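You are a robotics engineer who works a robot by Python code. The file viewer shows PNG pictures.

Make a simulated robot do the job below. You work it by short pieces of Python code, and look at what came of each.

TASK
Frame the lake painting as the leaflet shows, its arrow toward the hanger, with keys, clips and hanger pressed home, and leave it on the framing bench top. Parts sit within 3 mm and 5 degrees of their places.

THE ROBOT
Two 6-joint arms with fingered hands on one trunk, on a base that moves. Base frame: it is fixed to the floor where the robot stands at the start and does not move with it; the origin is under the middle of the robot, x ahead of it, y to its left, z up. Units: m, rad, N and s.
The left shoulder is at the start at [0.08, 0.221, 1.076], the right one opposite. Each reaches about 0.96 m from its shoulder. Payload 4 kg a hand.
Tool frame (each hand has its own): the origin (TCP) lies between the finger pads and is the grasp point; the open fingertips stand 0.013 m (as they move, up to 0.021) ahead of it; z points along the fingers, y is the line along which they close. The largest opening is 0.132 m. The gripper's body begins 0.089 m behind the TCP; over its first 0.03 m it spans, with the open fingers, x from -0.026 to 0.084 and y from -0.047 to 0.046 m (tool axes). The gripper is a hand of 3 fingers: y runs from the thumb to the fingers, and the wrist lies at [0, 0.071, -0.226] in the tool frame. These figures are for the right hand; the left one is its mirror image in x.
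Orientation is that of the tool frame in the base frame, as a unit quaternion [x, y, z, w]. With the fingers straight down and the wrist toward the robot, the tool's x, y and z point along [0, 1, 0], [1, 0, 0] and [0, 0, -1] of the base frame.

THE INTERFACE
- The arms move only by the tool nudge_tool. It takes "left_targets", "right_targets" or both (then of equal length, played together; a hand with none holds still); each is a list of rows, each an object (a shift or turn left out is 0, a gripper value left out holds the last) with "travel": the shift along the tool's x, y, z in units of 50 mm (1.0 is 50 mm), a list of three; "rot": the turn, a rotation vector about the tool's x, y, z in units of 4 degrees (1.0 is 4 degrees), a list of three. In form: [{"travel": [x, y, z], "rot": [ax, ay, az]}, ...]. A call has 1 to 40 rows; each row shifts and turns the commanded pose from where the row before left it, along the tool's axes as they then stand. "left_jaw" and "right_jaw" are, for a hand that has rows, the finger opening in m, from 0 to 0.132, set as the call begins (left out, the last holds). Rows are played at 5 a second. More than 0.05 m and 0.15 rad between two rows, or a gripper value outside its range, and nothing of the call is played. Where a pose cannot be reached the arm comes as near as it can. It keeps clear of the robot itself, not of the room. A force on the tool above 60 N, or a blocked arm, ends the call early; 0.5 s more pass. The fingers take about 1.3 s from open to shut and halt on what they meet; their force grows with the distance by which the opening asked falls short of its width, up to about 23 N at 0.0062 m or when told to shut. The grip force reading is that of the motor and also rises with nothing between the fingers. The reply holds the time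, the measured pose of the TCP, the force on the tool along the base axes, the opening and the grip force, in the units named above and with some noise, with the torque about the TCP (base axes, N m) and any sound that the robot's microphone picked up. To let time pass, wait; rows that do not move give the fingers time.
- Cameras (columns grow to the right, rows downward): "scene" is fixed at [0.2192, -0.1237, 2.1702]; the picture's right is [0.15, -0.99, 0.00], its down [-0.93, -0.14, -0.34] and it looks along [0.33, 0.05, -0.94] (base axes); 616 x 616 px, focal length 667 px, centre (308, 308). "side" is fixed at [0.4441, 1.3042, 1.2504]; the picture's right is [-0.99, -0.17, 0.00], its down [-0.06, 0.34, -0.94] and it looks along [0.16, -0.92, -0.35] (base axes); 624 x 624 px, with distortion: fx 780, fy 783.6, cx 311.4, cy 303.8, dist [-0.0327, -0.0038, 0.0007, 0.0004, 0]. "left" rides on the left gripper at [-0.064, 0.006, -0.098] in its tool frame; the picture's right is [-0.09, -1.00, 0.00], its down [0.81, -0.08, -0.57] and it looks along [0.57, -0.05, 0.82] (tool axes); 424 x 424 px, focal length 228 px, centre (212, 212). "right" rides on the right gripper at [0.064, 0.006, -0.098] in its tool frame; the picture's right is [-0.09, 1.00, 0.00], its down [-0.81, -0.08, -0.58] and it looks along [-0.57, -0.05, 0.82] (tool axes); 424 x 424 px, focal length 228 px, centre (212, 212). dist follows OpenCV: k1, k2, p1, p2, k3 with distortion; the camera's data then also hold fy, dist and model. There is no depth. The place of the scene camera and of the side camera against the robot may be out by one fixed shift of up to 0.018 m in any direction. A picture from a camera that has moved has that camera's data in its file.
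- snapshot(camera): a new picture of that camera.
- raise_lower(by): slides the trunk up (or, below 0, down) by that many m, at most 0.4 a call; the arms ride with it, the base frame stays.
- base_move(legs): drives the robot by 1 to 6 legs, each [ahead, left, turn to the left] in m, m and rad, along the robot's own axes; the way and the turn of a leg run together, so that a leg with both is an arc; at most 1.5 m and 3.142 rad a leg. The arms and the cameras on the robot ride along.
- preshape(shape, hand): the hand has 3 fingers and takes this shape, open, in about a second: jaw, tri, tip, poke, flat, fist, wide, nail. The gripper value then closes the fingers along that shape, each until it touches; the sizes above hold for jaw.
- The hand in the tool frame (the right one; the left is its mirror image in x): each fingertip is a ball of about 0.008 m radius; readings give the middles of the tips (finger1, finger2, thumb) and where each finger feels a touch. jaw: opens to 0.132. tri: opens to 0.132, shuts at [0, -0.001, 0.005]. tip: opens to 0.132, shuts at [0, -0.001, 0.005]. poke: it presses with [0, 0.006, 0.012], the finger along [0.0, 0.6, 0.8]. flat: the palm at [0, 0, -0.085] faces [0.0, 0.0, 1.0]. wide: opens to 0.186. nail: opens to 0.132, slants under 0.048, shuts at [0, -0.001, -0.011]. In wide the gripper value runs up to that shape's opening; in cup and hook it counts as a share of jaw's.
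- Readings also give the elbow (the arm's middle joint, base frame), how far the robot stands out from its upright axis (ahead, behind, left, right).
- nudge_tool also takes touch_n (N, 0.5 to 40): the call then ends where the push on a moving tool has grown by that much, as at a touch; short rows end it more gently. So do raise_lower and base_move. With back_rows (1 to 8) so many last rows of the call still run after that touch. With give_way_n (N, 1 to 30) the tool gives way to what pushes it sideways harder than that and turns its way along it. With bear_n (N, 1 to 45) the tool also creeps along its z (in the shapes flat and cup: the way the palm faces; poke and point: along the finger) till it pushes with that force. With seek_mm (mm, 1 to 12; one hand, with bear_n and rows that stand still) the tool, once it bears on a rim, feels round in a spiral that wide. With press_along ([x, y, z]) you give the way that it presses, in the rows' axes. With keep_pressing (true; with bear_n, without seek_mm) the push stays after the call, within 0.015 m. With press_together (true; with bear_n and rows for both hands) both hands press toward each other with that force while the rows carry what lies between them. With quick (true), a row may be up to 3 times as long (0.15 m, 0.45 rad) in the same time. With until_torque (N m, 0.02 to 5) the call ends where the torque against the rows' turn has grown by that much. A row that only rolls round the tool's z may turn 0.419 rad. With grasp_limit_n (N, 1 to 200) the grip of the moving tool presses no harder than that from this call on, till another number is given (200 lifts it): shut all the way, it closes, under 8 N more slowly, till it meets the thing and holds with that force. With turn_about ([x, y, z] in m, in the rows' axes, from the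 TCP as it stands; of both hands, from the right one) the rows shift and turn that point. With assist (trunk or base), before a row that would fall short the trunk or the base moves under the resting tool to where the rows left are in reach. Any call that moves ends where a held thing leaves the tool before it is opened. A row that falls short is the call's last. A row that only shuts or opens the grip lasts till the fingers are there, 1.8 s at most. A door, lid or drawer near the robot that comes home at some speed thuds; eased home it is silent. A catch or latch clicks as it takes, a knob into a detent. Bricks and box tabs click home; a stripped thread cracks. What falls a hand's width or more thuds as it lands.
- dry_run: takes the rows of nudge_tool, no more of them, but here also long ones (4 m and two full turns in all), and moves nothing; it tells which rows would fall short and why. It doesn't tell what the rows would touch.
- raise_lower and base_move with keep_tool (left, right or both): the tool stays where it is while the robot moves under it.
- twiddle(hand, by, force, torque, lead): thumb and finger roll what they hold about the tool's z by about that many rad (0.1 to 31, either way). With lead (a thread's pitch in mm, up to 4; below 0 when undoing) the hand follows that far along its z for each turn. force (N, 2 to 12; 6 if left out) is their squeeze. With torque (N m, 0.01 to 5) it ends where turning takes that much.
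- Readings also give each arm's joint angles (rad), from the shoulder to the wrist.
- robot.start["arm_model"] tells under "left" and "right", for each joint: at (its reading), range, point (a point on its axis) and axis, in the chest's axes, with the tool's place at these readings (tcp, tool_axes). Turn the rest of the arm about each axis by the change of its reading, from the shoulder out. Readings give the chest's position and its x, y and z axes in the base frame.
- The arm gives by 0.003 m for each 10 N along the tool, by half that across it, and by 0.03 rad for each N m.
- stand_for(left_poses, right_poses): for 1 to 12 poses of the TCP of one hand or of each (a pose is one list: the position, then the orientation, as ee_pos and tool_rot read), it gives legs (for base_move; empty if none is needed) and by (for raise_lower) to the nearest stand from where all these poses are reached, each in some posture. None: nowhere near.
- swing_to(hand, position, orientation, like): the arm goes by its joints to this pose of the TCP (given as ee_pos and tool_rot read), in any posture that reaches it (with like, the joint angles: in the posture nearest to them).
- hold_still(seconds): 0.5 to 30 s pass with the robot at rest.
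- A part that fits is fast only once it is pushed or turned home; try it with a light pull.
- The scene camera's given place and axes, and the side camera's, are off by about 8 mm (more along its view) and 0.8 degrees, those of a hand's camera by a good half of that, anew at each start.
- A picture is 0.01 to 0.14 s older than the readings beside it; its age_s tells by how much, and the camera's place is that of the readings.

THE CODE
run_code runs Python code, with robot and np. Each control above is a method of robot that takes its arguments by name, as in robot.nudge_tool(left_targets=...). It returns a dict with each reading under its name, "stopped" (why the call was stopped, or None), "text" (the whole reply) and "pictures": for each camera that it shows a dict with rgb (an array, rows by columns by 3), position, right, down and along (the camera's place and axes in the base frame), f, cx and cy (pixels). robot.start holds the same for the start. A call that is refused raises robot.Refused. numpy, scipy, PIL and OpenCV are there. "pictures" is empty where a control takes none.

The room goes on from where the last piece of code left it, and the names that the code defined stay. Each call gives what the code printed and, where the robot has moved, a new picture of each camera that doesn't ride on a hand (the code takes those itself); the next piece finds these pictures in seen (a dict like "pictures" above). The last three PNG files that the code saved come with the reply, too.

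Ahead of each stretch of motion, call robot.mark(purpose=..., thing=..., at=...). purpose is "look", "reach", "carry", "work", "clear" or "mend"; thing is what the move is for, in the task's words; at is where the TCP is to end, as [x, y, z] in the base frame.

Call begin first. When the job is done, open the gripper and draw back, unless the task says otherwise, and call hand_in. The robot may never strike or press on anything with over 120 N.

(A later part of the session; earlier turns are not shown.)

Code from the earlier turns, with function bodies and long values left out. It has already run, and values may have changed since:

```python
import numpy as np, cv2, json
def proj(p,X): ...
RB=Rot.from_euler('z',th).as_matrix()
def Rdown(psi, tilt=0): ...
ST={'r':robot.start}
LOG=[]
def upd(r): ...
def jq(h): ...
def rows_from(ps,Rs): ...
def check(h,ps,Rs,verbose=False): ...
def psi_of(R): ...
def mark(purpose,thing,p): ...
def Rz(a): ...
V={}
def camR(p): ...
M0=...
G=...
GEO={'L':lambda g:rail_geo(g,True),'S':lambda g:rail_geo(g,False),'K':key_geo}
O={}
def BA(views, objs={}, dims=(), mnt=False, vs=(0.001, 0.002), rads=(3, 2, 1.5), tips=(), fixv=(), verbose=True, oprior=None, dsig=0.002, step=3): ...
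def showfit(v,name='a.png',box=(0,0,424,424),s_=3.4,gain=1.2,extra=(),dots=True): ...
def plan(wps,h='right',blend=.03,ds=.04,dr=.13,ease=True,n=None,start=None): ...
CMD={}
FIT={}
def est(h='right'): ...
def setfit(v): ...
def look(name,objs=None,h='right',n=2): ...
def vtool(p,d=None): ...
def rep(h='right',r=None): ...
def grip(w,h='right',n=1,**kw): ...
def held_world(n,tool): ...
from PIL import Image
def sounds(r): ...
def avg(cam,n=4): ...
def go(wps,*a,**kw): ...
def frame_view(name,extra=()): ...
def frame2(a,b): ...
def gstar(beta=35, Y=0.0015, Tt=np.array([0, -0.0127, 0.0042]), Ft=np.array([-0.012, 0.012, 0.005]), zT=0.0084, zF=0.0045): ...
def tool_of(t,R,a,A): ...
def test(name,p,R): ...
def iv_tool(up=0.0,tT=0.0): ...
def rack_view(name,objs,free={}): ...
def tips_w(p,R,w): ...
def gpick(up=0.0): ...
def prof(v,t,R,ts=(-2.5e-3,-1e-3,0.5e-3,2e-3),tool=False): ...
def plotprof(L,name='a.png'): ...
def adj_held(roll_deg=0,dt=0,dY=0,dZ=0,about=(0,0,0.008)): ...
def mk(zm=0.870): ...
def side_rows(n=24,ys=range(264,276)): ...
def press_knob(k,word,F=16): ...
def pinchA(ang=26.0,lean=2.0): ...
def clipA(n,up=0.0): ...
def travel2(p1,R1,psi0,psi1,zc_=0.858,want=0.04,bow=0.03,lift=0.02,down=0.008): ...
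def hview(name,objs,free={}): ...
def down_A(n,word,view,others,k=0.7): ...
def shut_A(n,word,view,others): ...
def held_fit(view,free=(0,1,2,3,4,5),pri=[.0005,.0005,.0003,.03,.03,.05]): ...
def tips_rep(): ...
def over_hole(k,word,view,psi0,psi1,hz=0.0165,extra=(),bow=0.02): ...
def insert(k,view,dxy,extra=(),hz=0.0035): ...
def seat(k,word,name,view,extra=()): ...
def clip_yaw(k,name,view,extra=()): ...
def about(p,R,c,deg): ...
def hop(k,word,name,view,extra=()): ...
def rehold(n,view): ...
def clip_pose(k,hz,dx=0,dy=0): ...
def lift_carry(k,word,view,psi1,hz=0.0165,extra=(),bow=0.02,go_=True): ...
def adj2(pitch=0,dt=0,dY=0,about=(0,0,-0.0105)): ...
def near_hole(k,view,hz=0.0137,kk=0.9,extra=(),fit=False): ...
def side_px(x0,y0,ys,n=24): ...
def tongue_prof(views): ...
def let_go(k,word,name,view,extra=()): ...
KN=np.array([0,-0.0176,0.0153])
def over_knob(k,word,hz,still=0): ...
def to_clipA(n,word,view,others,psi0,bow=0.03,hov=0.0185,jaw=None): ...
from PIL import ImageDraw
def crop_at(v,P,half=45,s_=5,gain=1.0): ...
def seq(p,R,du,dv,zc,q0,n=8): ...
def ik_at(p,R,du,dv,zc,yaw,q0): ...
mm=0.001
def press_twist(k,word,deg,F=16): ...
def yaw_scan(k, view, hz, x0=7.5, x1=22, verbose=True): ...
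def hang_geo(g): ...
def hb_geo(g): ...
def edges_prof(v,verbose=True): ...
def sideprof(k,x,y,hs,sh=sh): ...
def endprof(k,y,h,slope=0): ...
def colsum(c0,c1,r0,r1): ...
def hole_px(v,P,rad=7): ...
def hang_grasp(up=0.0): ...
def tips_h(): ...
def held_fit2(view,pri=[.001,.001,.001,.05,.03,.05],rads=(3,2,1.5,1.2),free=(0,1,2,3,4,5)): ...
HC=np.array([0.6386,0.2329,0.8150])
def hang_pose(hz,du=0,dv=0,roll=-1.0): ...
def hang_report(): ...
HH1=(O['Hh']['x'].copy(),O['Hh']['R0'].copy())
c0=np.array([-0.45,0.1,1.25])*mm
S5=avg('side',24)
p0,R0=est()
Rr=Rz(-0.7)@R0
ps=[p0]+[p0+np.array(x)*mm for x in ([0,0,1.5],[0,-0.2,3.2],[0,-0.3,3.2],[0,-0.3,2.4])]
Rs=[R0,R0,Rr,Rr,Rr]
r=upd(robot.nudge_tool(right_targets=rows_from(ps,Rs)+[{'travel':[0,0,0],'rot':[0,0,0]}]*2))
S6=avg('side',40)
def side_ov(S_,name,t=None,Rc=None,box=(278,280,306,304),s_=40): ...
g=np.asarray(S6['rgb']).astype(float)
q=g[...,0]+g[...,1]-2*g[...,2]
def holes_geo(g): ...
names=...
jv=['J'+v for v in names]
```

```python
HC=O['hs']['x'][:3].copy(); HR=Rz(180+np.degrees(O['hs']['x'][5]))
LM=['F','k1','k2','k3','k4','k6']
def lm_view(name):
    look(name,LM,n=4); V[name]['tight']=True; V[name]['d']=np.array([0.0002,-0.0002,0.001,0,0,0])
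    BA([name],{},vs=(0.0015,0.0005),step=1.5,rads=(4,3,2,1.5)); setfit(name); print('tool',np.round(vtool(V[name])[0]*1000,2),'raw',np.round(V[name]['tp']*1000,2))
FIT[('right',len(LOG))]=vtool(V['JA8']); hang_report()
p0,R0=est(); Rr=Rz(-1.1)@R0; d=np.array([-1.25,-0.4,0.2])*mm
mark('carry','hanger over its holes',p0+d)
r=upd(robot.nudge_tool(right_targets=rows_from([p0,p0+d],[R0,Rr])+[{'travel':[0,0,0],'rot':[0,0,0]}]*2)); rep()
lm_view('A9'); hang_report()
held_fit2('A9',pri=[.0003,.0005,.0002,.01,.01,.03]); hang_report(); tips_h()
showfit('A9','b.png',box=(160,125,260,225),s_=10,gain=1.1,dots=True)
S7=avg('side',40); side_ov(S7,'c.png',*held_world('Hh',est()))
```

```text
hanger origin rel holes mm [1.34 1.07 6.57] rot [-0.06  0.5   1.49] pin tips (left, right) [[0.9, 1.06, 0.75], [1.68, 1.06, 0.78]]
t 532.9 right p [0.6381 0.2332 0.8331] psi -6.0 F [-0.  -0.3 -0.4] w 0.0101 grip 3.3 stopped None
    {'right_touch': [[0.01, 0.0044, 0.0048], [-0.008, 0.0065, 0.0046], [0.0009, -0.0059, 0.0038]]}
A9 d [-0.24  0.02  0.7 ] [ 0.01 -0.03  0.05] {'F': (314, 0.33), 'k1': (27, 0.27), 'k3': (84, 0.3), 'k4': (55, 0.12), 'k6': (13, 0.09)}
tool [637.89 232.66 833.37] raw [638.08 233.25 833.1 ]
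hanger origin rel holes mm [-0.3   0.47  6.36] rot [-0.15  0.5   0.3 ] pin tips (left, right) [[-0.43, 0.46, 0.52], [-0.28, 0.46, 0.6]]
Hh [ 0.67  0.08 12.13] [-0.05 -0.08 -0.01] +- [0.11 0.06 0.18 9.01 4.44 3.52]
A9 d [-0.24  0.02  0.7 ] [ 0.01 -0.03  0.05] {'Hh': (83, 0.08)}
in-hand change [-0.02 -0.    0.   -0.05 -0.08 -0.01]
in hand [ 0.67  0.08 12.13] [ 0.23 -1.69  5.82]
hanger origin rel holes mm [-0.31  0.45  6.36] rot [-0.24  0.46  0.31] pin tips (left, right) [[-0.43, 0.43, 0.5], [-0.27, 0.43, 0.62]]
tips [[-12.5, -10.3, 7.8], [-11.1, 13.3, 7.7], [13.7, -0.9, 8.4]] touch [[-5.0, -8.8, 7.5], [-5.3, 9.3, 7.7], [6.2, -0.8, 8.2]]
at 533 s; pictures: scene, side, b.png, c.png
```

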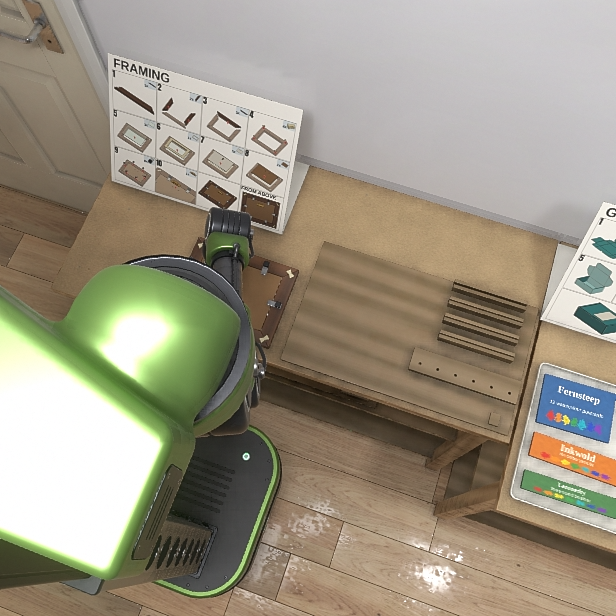

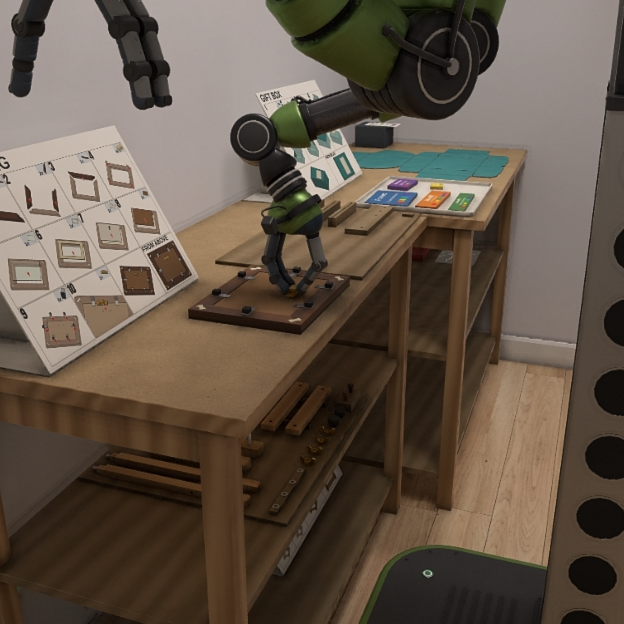

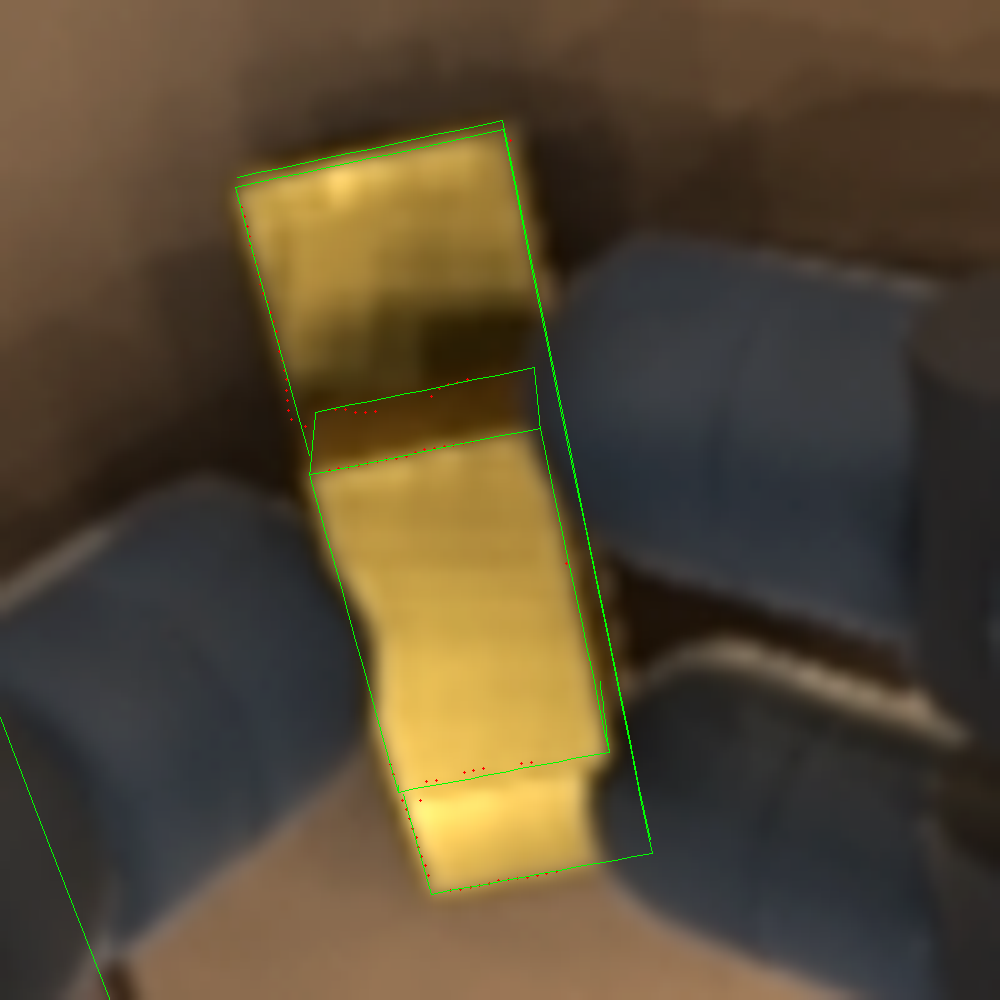

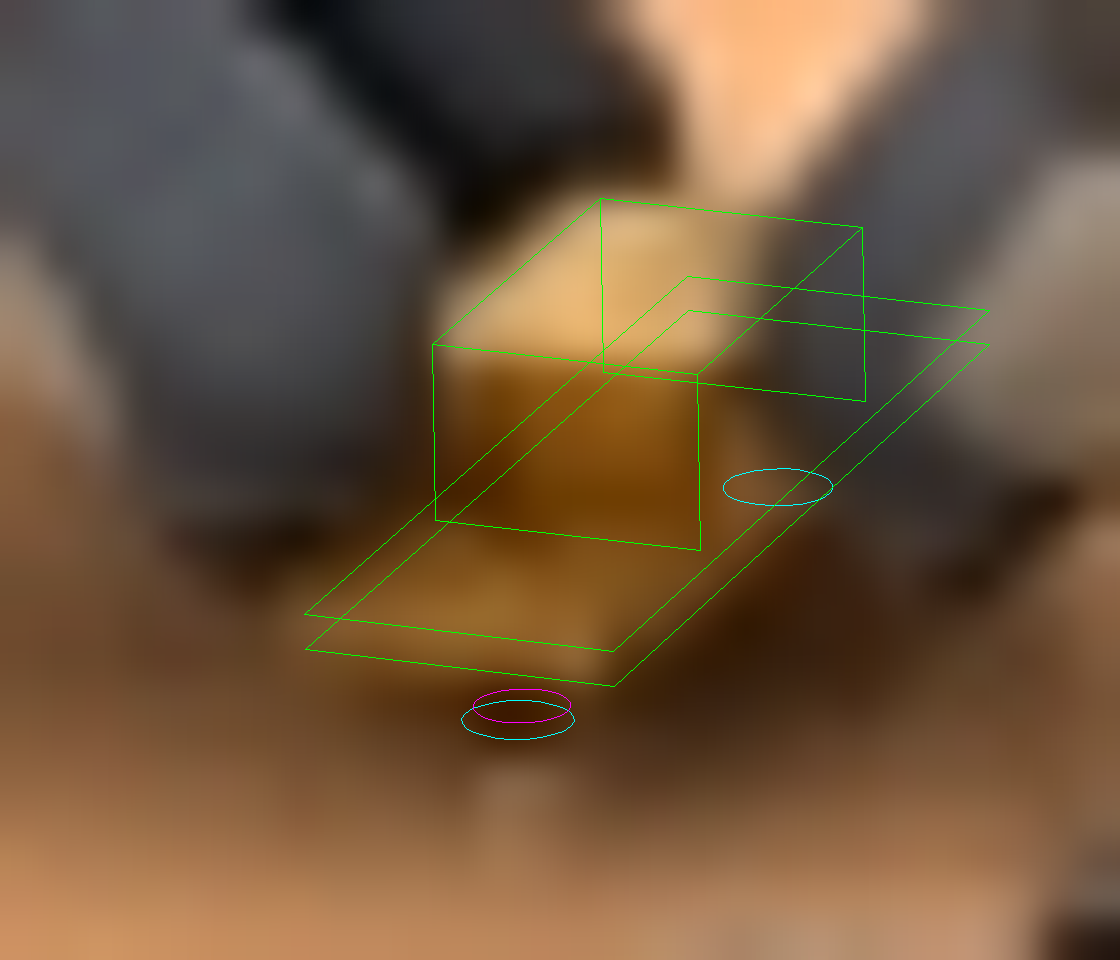

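```python
p0,R0=est(); d=np.array([-0.1,-0.2,0])*mm
ps=[p0]+[p0+d-[0,0,z*mm] for z in (0.3,0.8,1.3,1.8,2.3,2.8,3.2)]
mark('carry','hanger into its holes in the backing',ps[-1])
r=upd(robot.nudge_tool(right_targets=rows_from(ps,[R0]*len(ps))+[{'travel':[0,0,0],'rot':[0,0,0]}]*3,touch_n=3.0)); rep(); print(sounds(r))
HH2=(O['Hh']['x'].copy(),O['Hh']['R0'].copy())
lm_view('A10'); hang_report()
held_fit2('A10',pri=[.0003,.0007,.0006,.03,.02,.03]); hang_report(); tips_h()
showfit('A10','b.png',box=(160,125,260,225),s_=10,gain=1.1,dots=True)
S8=avg('side',40); side_ov(S8,'c.png',*held_world('Hh',est()))
```

```text
t 535.1 right p [0.6383 0.232  0.8295] psi -6.0 F [ 0.2  0.2 -0.4] w 0.009 grip 3.7 stopped None
    {'right_touch': [[0.0105, 0.0065, 0.0052], [-0.0077, 0.0082, 0.0044], [0.0004, -0.0045, 0.0034]]}
[]
A10 d [0.2  0.05 1.64] [ 0.03 -0.02  0.07] {'F': (307, 0.41), 'k1': (22, 0.38), 'k3': (87, 0.29), 'k4': (48, 0.27), 'k6': (9, 0.29)}
tool [637.54 232.21 830.87] raw [638.31 231.97 829.5 ]
hanger origin rel holes mm [-0.66  0.    3.85] rot [-0.24  0.49  0.28] pin tips (left, right) [[-0.78, -0.02, -2.01], [-0.63, -0.02, -1.88]]
Hh [ 0.79  0.73 11.79] [ 0.26 -1.14  0.59] +- [ 0.21  0.06  0.37 14.01  5.79  3.34]
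A10 d [0.2  0.05 1.64] [ 0.03 -0.02  0.07] {'Hh': (96, 0.12)}
in-hand change [ 0.12  0.64 -0.34  0.26 -1.14  0.59]
in hand [ 0.79  0.73 11.79] [ 1.35 -2.01  5.22]
hanger origin rel holes mm [-0.01  0.05  4.21] rot [-1.33  0.86 -0.33] pin tips (left, right) [[-0.01, -0.08, -1.94], [-0.18, -0.08, -1.24]]
tips [[-12.5, -9.8, 7.9], [-11.2, 14.5, 7.1], [13.6, -0.2, 6.9]] touch [[-6.4, -9.0, 7.0], [-6.4, 9.3, 7.4], [5.5, 0.1, 8.2]]
at 535 s; pictures: scene, side, b.png, c.png
```

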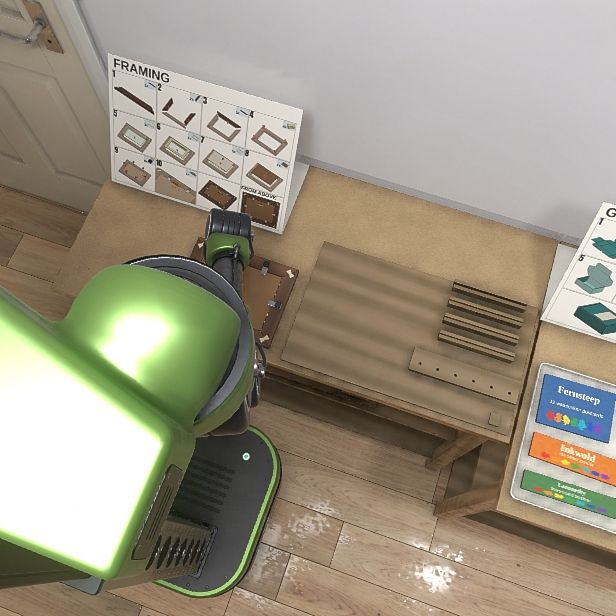

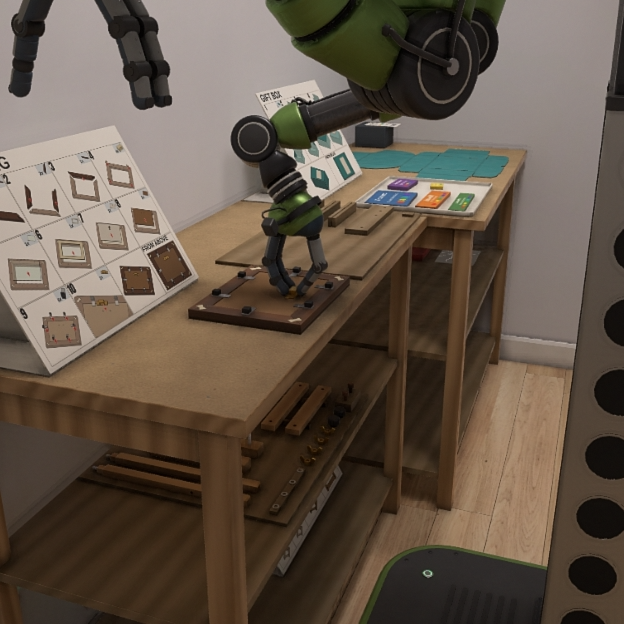

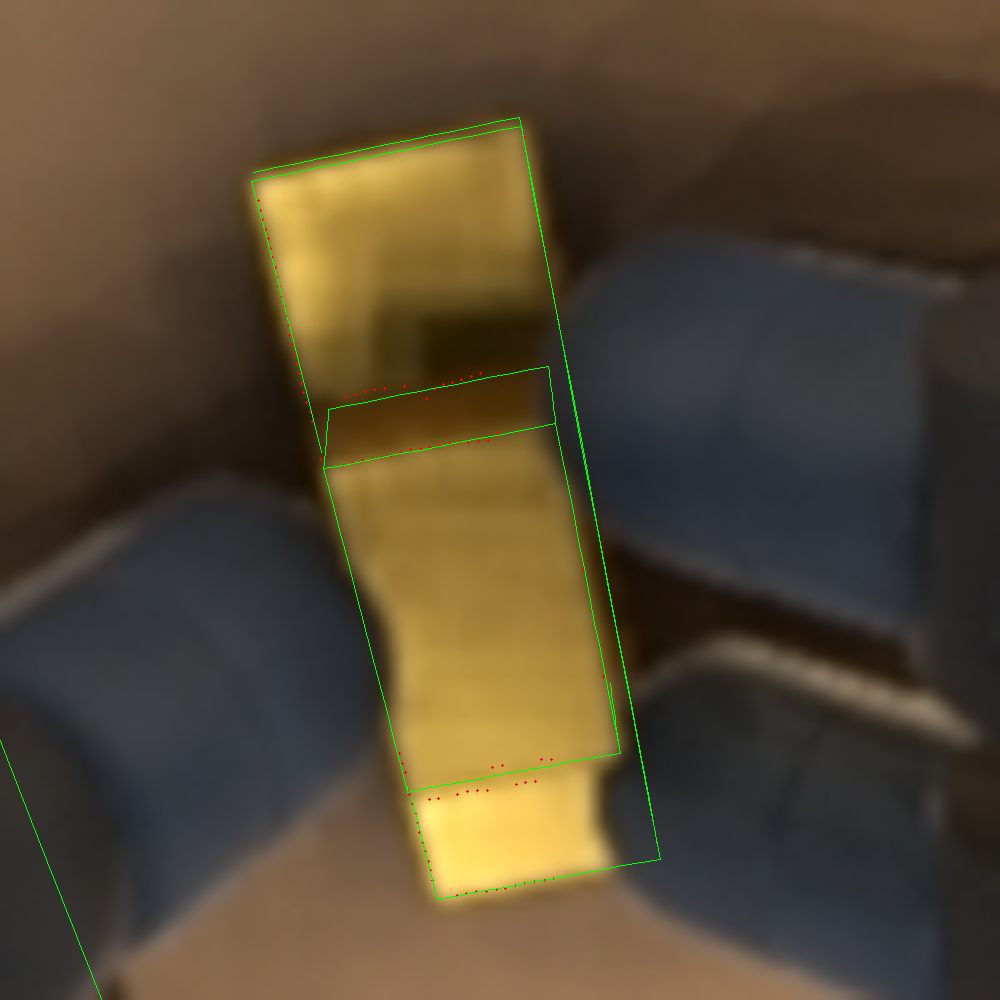

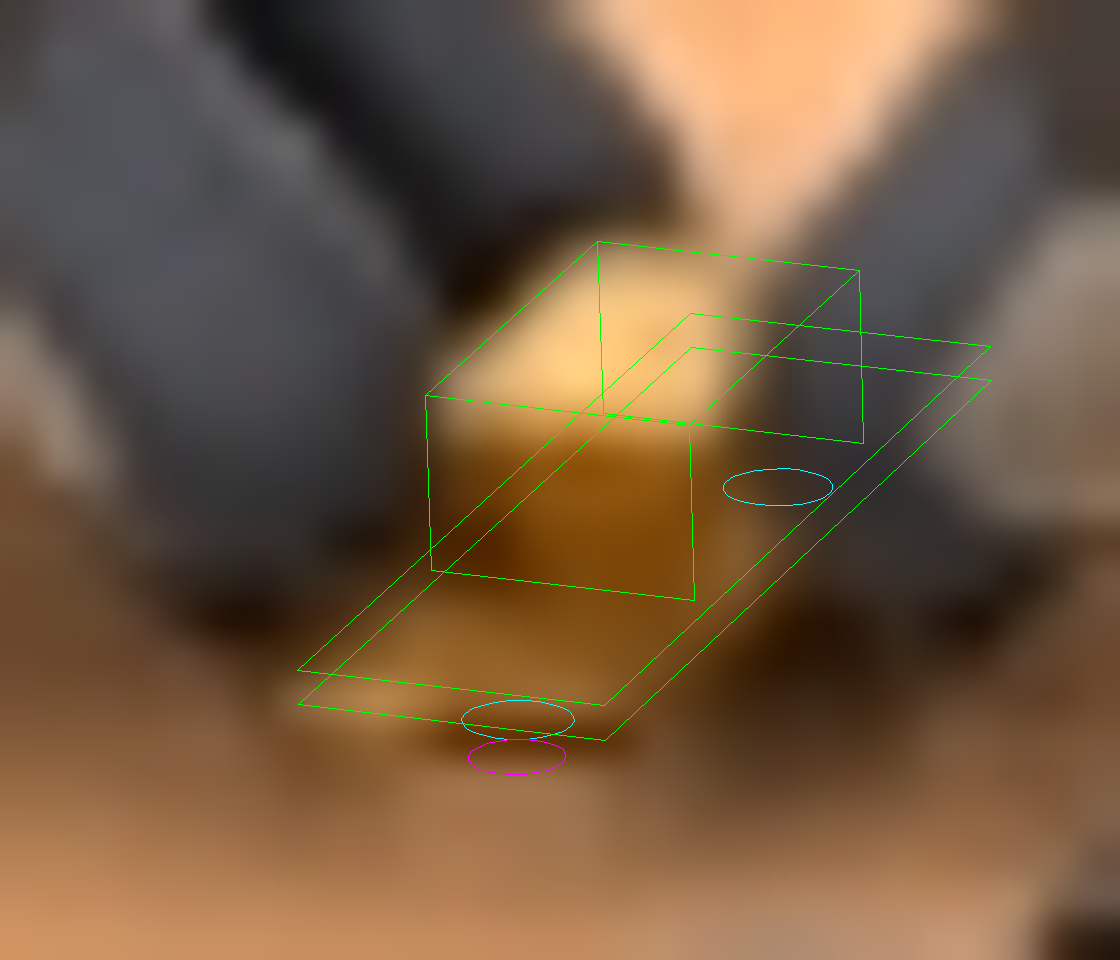

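```python
p0,R0=est(); ps=[p0]+[p0+np.array([0.25,0,-z])*mm for z in (0.4,0.8,1.1)]
r=upd(robot.nudge_tool(right_targets=rows_from(ps,[R0]*len(ps)),touch_n=2.0)); rep(); print(sounds(r))
mark('clear','let go of the hanger',ps[-1])
grip(0.0150,n=3)
lm_view('A11')
O['h1']=dict(t='Hn',x=np.array([HC[0],HC[1],HC[2]+0.0033,0,0,O['hs']['x'][5]]),z=None,held=False,R0=np.eye(3))
def hang_fit(view,pri=[.0005,.0005,.001,.02,.01,.03],free=(0,1,2,3,5)):
    objs=V[view]['objs']; V[view]['objs']=['h1']
    BA([view],{'h1':list(free)},vs=None,step=1,rads=(3,2,1.5,1.2),oprior={'h1':pri},verbose=False); V[view]['objs']=[o for o in objs if o!='h1']+['h1']
    print('hanger rel holes',np.round((O['h1']['x'][:3]-HC)*1000,2),np.round(np.degrees(O['h1']['x'][3:]-[0,0,O['hs']['x'][5]]),2))
hang_fit('A11'); showfit('A11','b.png',box=(160,125,260,225),s_=10,gain=1.1,dots=True)
S9=avg('side',32); side_ov(S9,'c.png',O['h1']['x'][:3],HR)
```

```text
t 536.1 right p [0.6382 0.2325 0.8293] psi -5.8 F [-0.6 -0.   1.5] w 0.0086 grip 3.2 stopped stopped in row 2 (right hand): the force on the tool changed by as much as was asked; the commanded pose now lies on the row's line, as far along as the tool got
    {'right_touch': [[0.0103, 0.0066, 0.0048], [-0.0081, 0.0083, 0.0048], [0.001, -0.0069, 0.0085]], 'stopped in row 2 (right hand)': "the force on the tool changed by as much as was asked; the commanded pose now lies on the row's line, as far along as the tool got"}
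[]
t 537.3 right p [0.6383 0.2325 0.8292] psi -6.0 F [-0.2 -0.3  0.9] w 0.0148 grip 0.1 stopped None
    {'right_touch': [None, None, [0.0004, -0.0174, 0.013]]}
   tips [[0.0118, 0.0155, 0.0053], [-0.0115, 0.0156, 0.0066], [0.0003, -0.0155, 0.0041]]
A11 d [ 0.29 -0.19  1.42] [ 0.02 -0.04  0.05] {'F': (306, 0.39), 'k1': (35, 0.43), 'k3': (87, 0.27), 'k4': (44, 0.23), 'k6': (9, 0.25)}
tool [637.53 232.77 830.55] raw [638.32 232.48 829.2 ]
hanger rel holes [0.04 0.21 2.97] [-0.1   0.   -0.04]
at 537 s; pictures: scene, side, b.png, c.png
```

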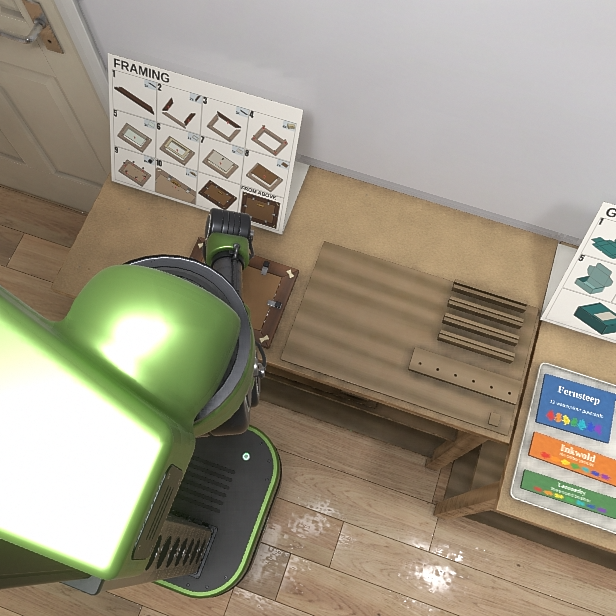

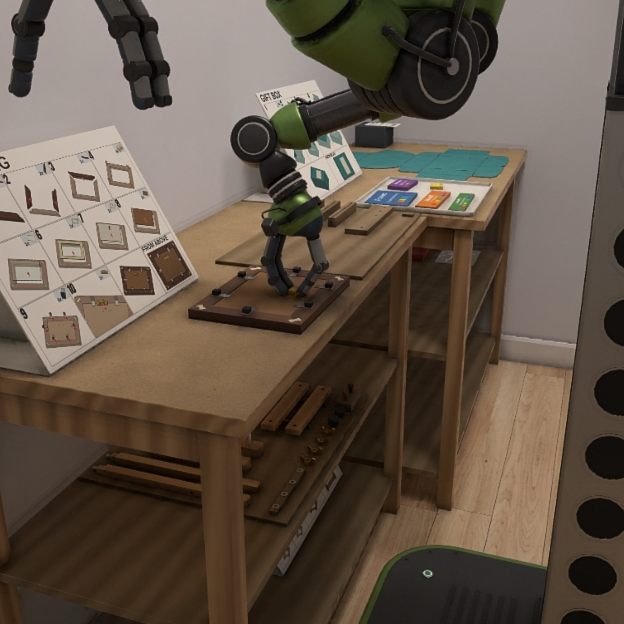

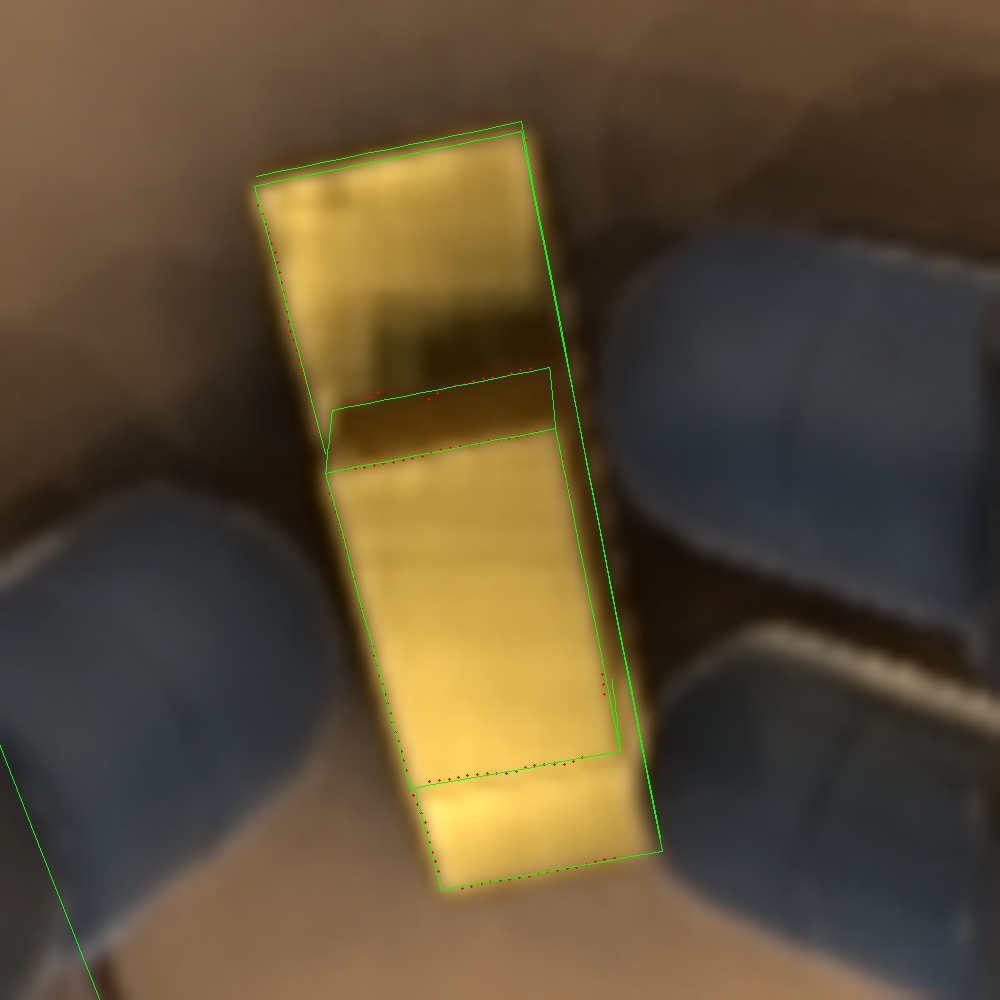

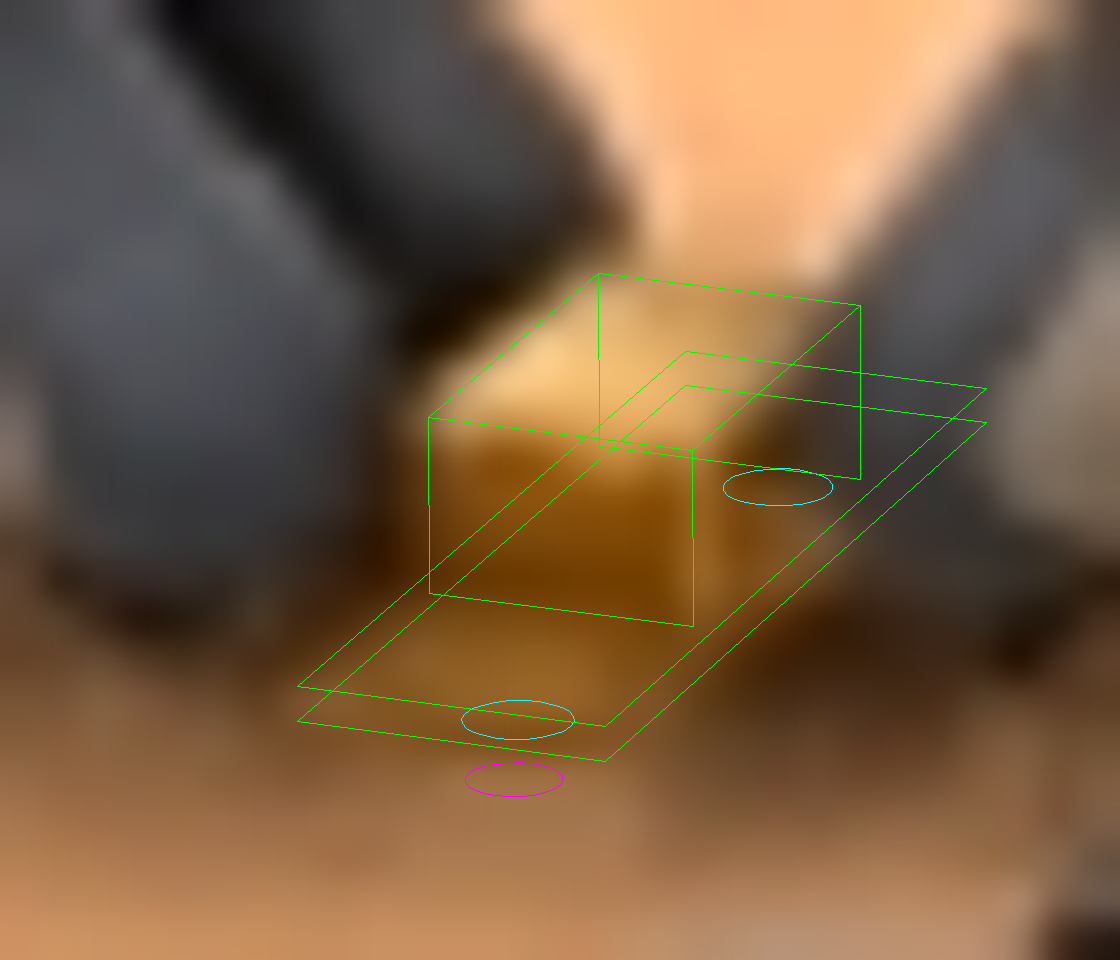

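```python
p0,R0=est(); Rp=Rdown(psi_of(R0),0)
nt=lambda h:(HC+np.array([0,0,h])-Rp@KN,Rp)
w=nt(0.0148); a=p0.copy(); a[2]=w[0][2]+0.002; b=w[0].copy(); b[2]+=0.002
ps,Rs=plan([(a,R0),(p0*0.15+b*0.85+np.array([0,0,(b[2]-p0[2])*0.15]),Rp),w],'right',0.003,0.007,0.1,True,None,start=(p0,R0))
m,e=check('right',ps,Rs); assert m>=0 and e<0.002
mark('reach','thumb tip over the middle of the hanger',w[0])
r=upd(robot.nudge_tool(right_targets=rows_from(ps,Rs))); CMD[('right',len(LOG))]=(ps[-1],Rs[-1]); rep(); print(sounds(r))
lm_view('A12'); p,R=est(); o=(p+R@KN-HC)*1000; print('nail',np.round(o,1))
hang_fit('A12'); showfit('A12','b.png',box=(120,110,240,230),s_=8,gain=1.1,dots=True)
if np.hypot(o[0],o[1])<2.5 and np.abs(O['h1']['x'][:2]-HC[:2]).max()<0.0008:
    mark('work','press the hanger home',nt(0.0095)[0])
    r=go([nt(min(0.0125,o[2]/1000-0.001)),nt(-0.005)],ds=0.002,dr=0.04,blend=0.0,ease=False,touch_n=18); print(sounds(r))
    lm_view('A13'); p,R=est(); print('nail',np.round((p+R@KN-HC)*1000,1)); hang_fit('A13')
    showfit('A13','a.png',box=(120,110,240,230),s_=8,gain=1.1,dots=True)
```

```text
check right rows 7 min margins [1.44 1.28 1.04 2.53 0.11 2.47] ik err 0.0000 max dq 0.03 end q [-0.4   0.19  1.08  0.33 -1.89  0.5 ]
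t 539.2 right p [0.6578 0.2299 0.8445] psi -5.8 F [ 0.4 -0.7  0.2] w 0.0138 grip 0.0 stopped None
[]
A12 d [ 0.16 -0.5   0.04] [ 0.12 -0.03 -0.01] {'F': (369, 0.47), 'k2': (44, 0.22), 'k3': (101, 0.42), 'k4': (21, 0.51), 'k6': (72, 0.24)}
tool [656.33 230.09 845.06] raw [657.79 229.92 844.5 ]
nail [ 0.3 -0.9 14.8]
hanger rel holes [0.2  0.75 3.3 ] [ 0.02  0.   -0.09]
check right rows 11 min margins [1.47 1.34 0.93 2.53 0.12 2.51] ik err 0.0000 max dq 0.01 end q [-0.4   0.22  0.97  0.32 -1.81  0.47]
t 541.5 right p [0.657  0.233  0.8406] psi -5.8 F [-1.7 -0.3  9.3] w 0.0125 grip 0.0 stopped stopped in row 9 (right hand): the force on the tool changed by as much as was asked; the commanded pose now lies on the row's line, as far along as the tool got
    {'right_touch': [None, None, [0.0, -0.0186, 0.0144]], 'heard': 'snap', 'stopped in row 9 (right hand)': "the force on the tool changed by as much as was asked; the commanded pose now lies on the row's line, as far along as the tool got"}
   cam [0.6565 0.2313 0.8394] err mm [ 0.4  0.2 14.2] deg [0.01 0.4  0.13]
['heard: snap']
A13 d [-0.25  0.06  0.41] [ 0.06 -0.03  0.  ] {'F': (345, 0.32), 'k2': (46, 0.26), 'k3': (101, 0.45), 'k4': (33, 0.33), 'k6': (57, 0.37)}
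tool [656.45 231.9  840.18] raw [657.02 233.03 840.6 ]
nail [ 0.2  0.8 10.1]
hanger rel holes [0.14 0.93 2.6 ] [-0.22  0.   -0.41]
at 542 s; pictures: scene, side, b.png, a.png
```

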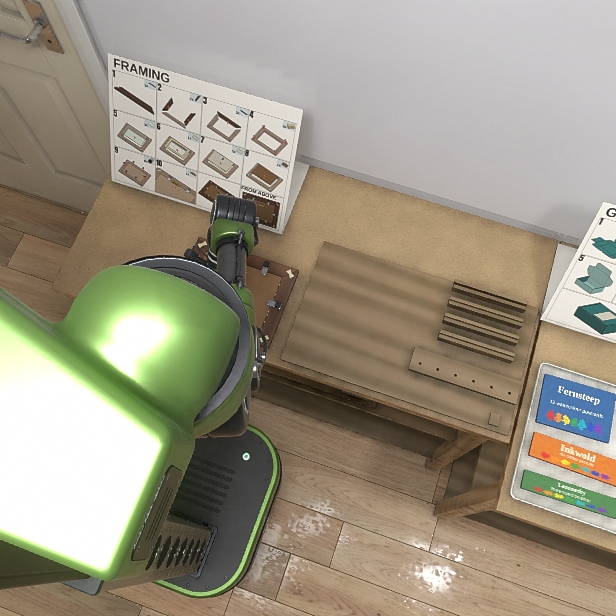

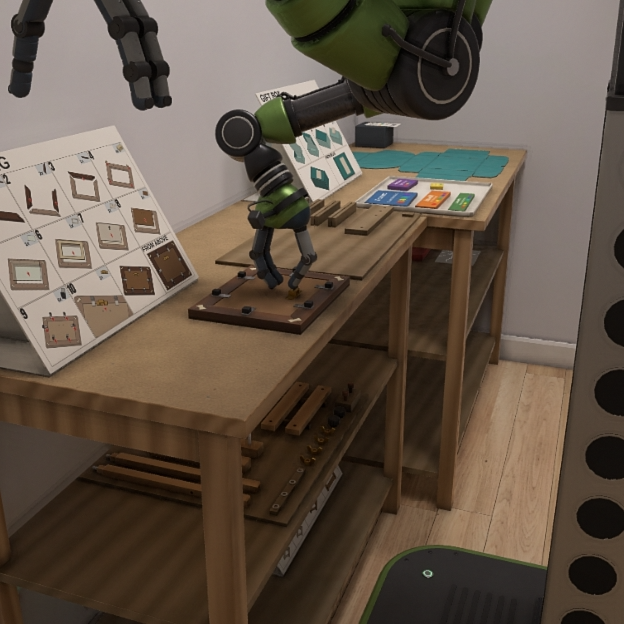

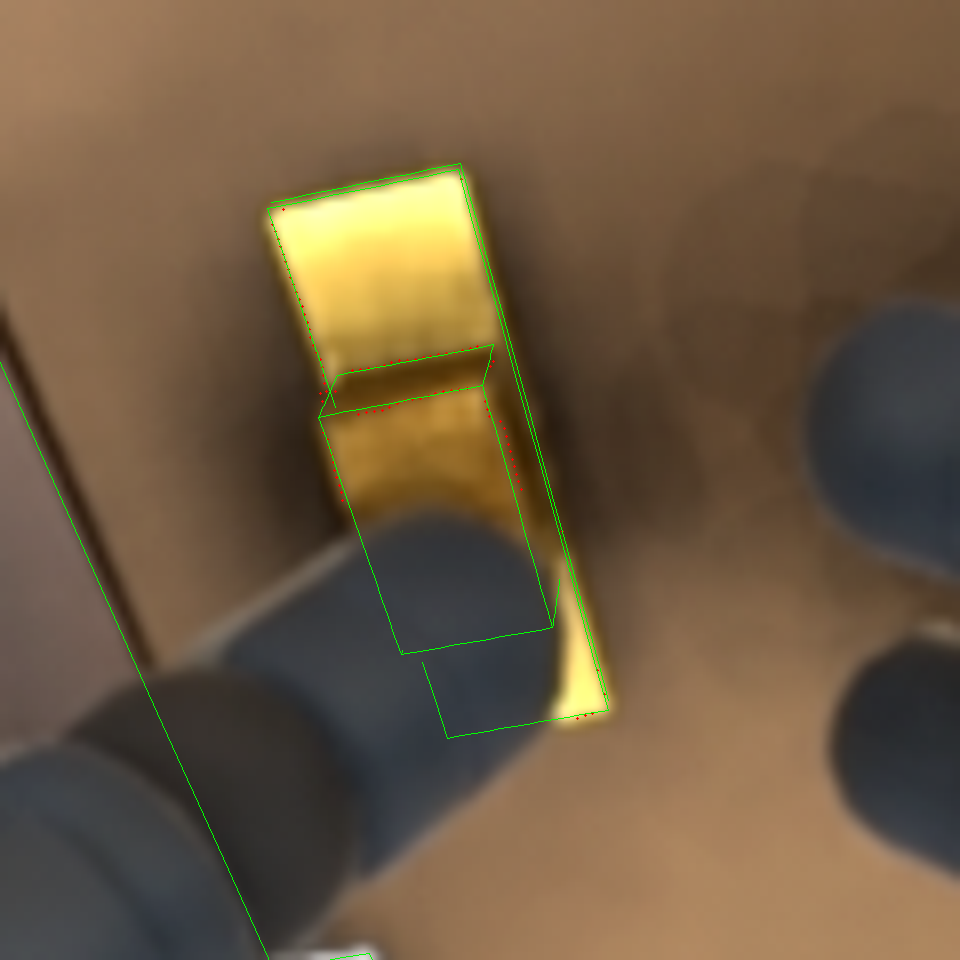

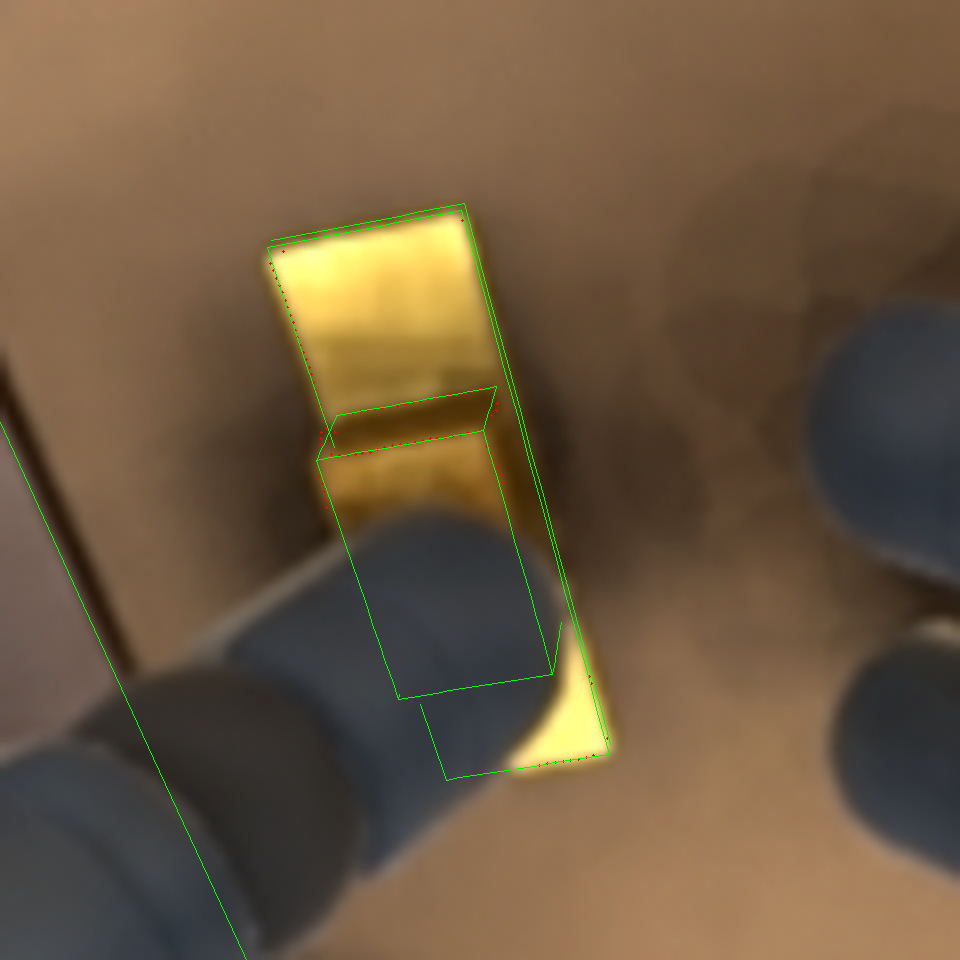

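```python
for i,l in enumerate(LOG):
    if 'heard' in l: print(i,l['time'],l['heard'],np.round(RB.T@np.array(l['right_ee_pos']),3))
```

```text
82 169.3 snap [0.606 0.328 0.833]
84 174.9 snap [0.765 0.345 0.835]
86 180.3 snap [0.762 0.116 0.833]
88 185.9 snap [0.607 0.139 0.835]
148 320.2 snap [0.614 0.185 0.84 ]
173 374.7 snap [0.687 0.113 0.841]
190 409.4 snap [0.592 0.298 0.841]
203 438.5 snap [0.763 0.168 0.84 ]
219 476.7 snap [0.676 0.355 0.84 ]
230 505.7 snap [0.763 0.264 0.841]
245 541.5 snap [0.657 0.233 0.841]
at 542 s; pictures: none, as the robot has not moved
```

```python
p0,R0=est()
mark('clear','hanger',np.array([0.60,0.27,0.975]))
w=[(np.array([0.650,0.238,0.895]),Rdown(-10,5)),(np.array([0.628,0.258,0.94]),Rdown(-22,12)),(np.array([0.605,0.275,0.975]),Rdown(-35,16))]
ps,Rs=plan(w,'right',0.02,0.03,0.12,start=(p0+[0,0,0.018],R0)); m,e=check('right',ps,Rs)
print(m,e,ST['r']['trunk travel left (down, up)'])
assert m>0.02 and e<0.002
r=upd(robot.nudge_tool(right_targets=rows_from([p0,p0+[0,0,0.007],p0+[0,0,0.018]],[R0]*3))); rep(); print(sounds(r))
r=upd(robot.nudge_tool(right_targets=rows_from(ps,Rs),right_jaw=0.11)); rep(); print(sounds(r))
look('Z0',['F'],n=8); V['Z0']['tight']=True
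BA(['Z0'],{},vs=(0.002,0.001),step=1.5,rads=(4,3,2,1.5)); setfit('Z0')
Image.fromarray(np.asarray(V['Z0']['rgb']).astype(np.uint8)).resize((1272,1272),Image.BICUBIC).save('a.png')
```

```text
check right rows 7 min margins [1.21 1.05 0.74 2.44 0.05 1.65] ik err 0.0000 max dq 0.18 end q [-0.66 -0.1   1.83  0.42 -1.84  1.36]
0.04791078757333067 5.571381535108667e-06 [-0.823, 0.017]
t 542.6 right p [0.6562 0.2321 0.8567] psi -5.6 F [ 0.3 -0.5  0.1] w 0.0151 grip 0.0 stopped None
[]
t 544.6 right p [0.6027 0.275  0.9708] psi -35.3 F [ 0.2 -0.7  0. ] w 0.1079 grip 0.2 stopped None
[]
Z0 d [0.84 0.1  2.01] [0.03 0.02 0.16] {'F': (706, 0.41)}
at 545 s; pictures: scene, side, a.png
```

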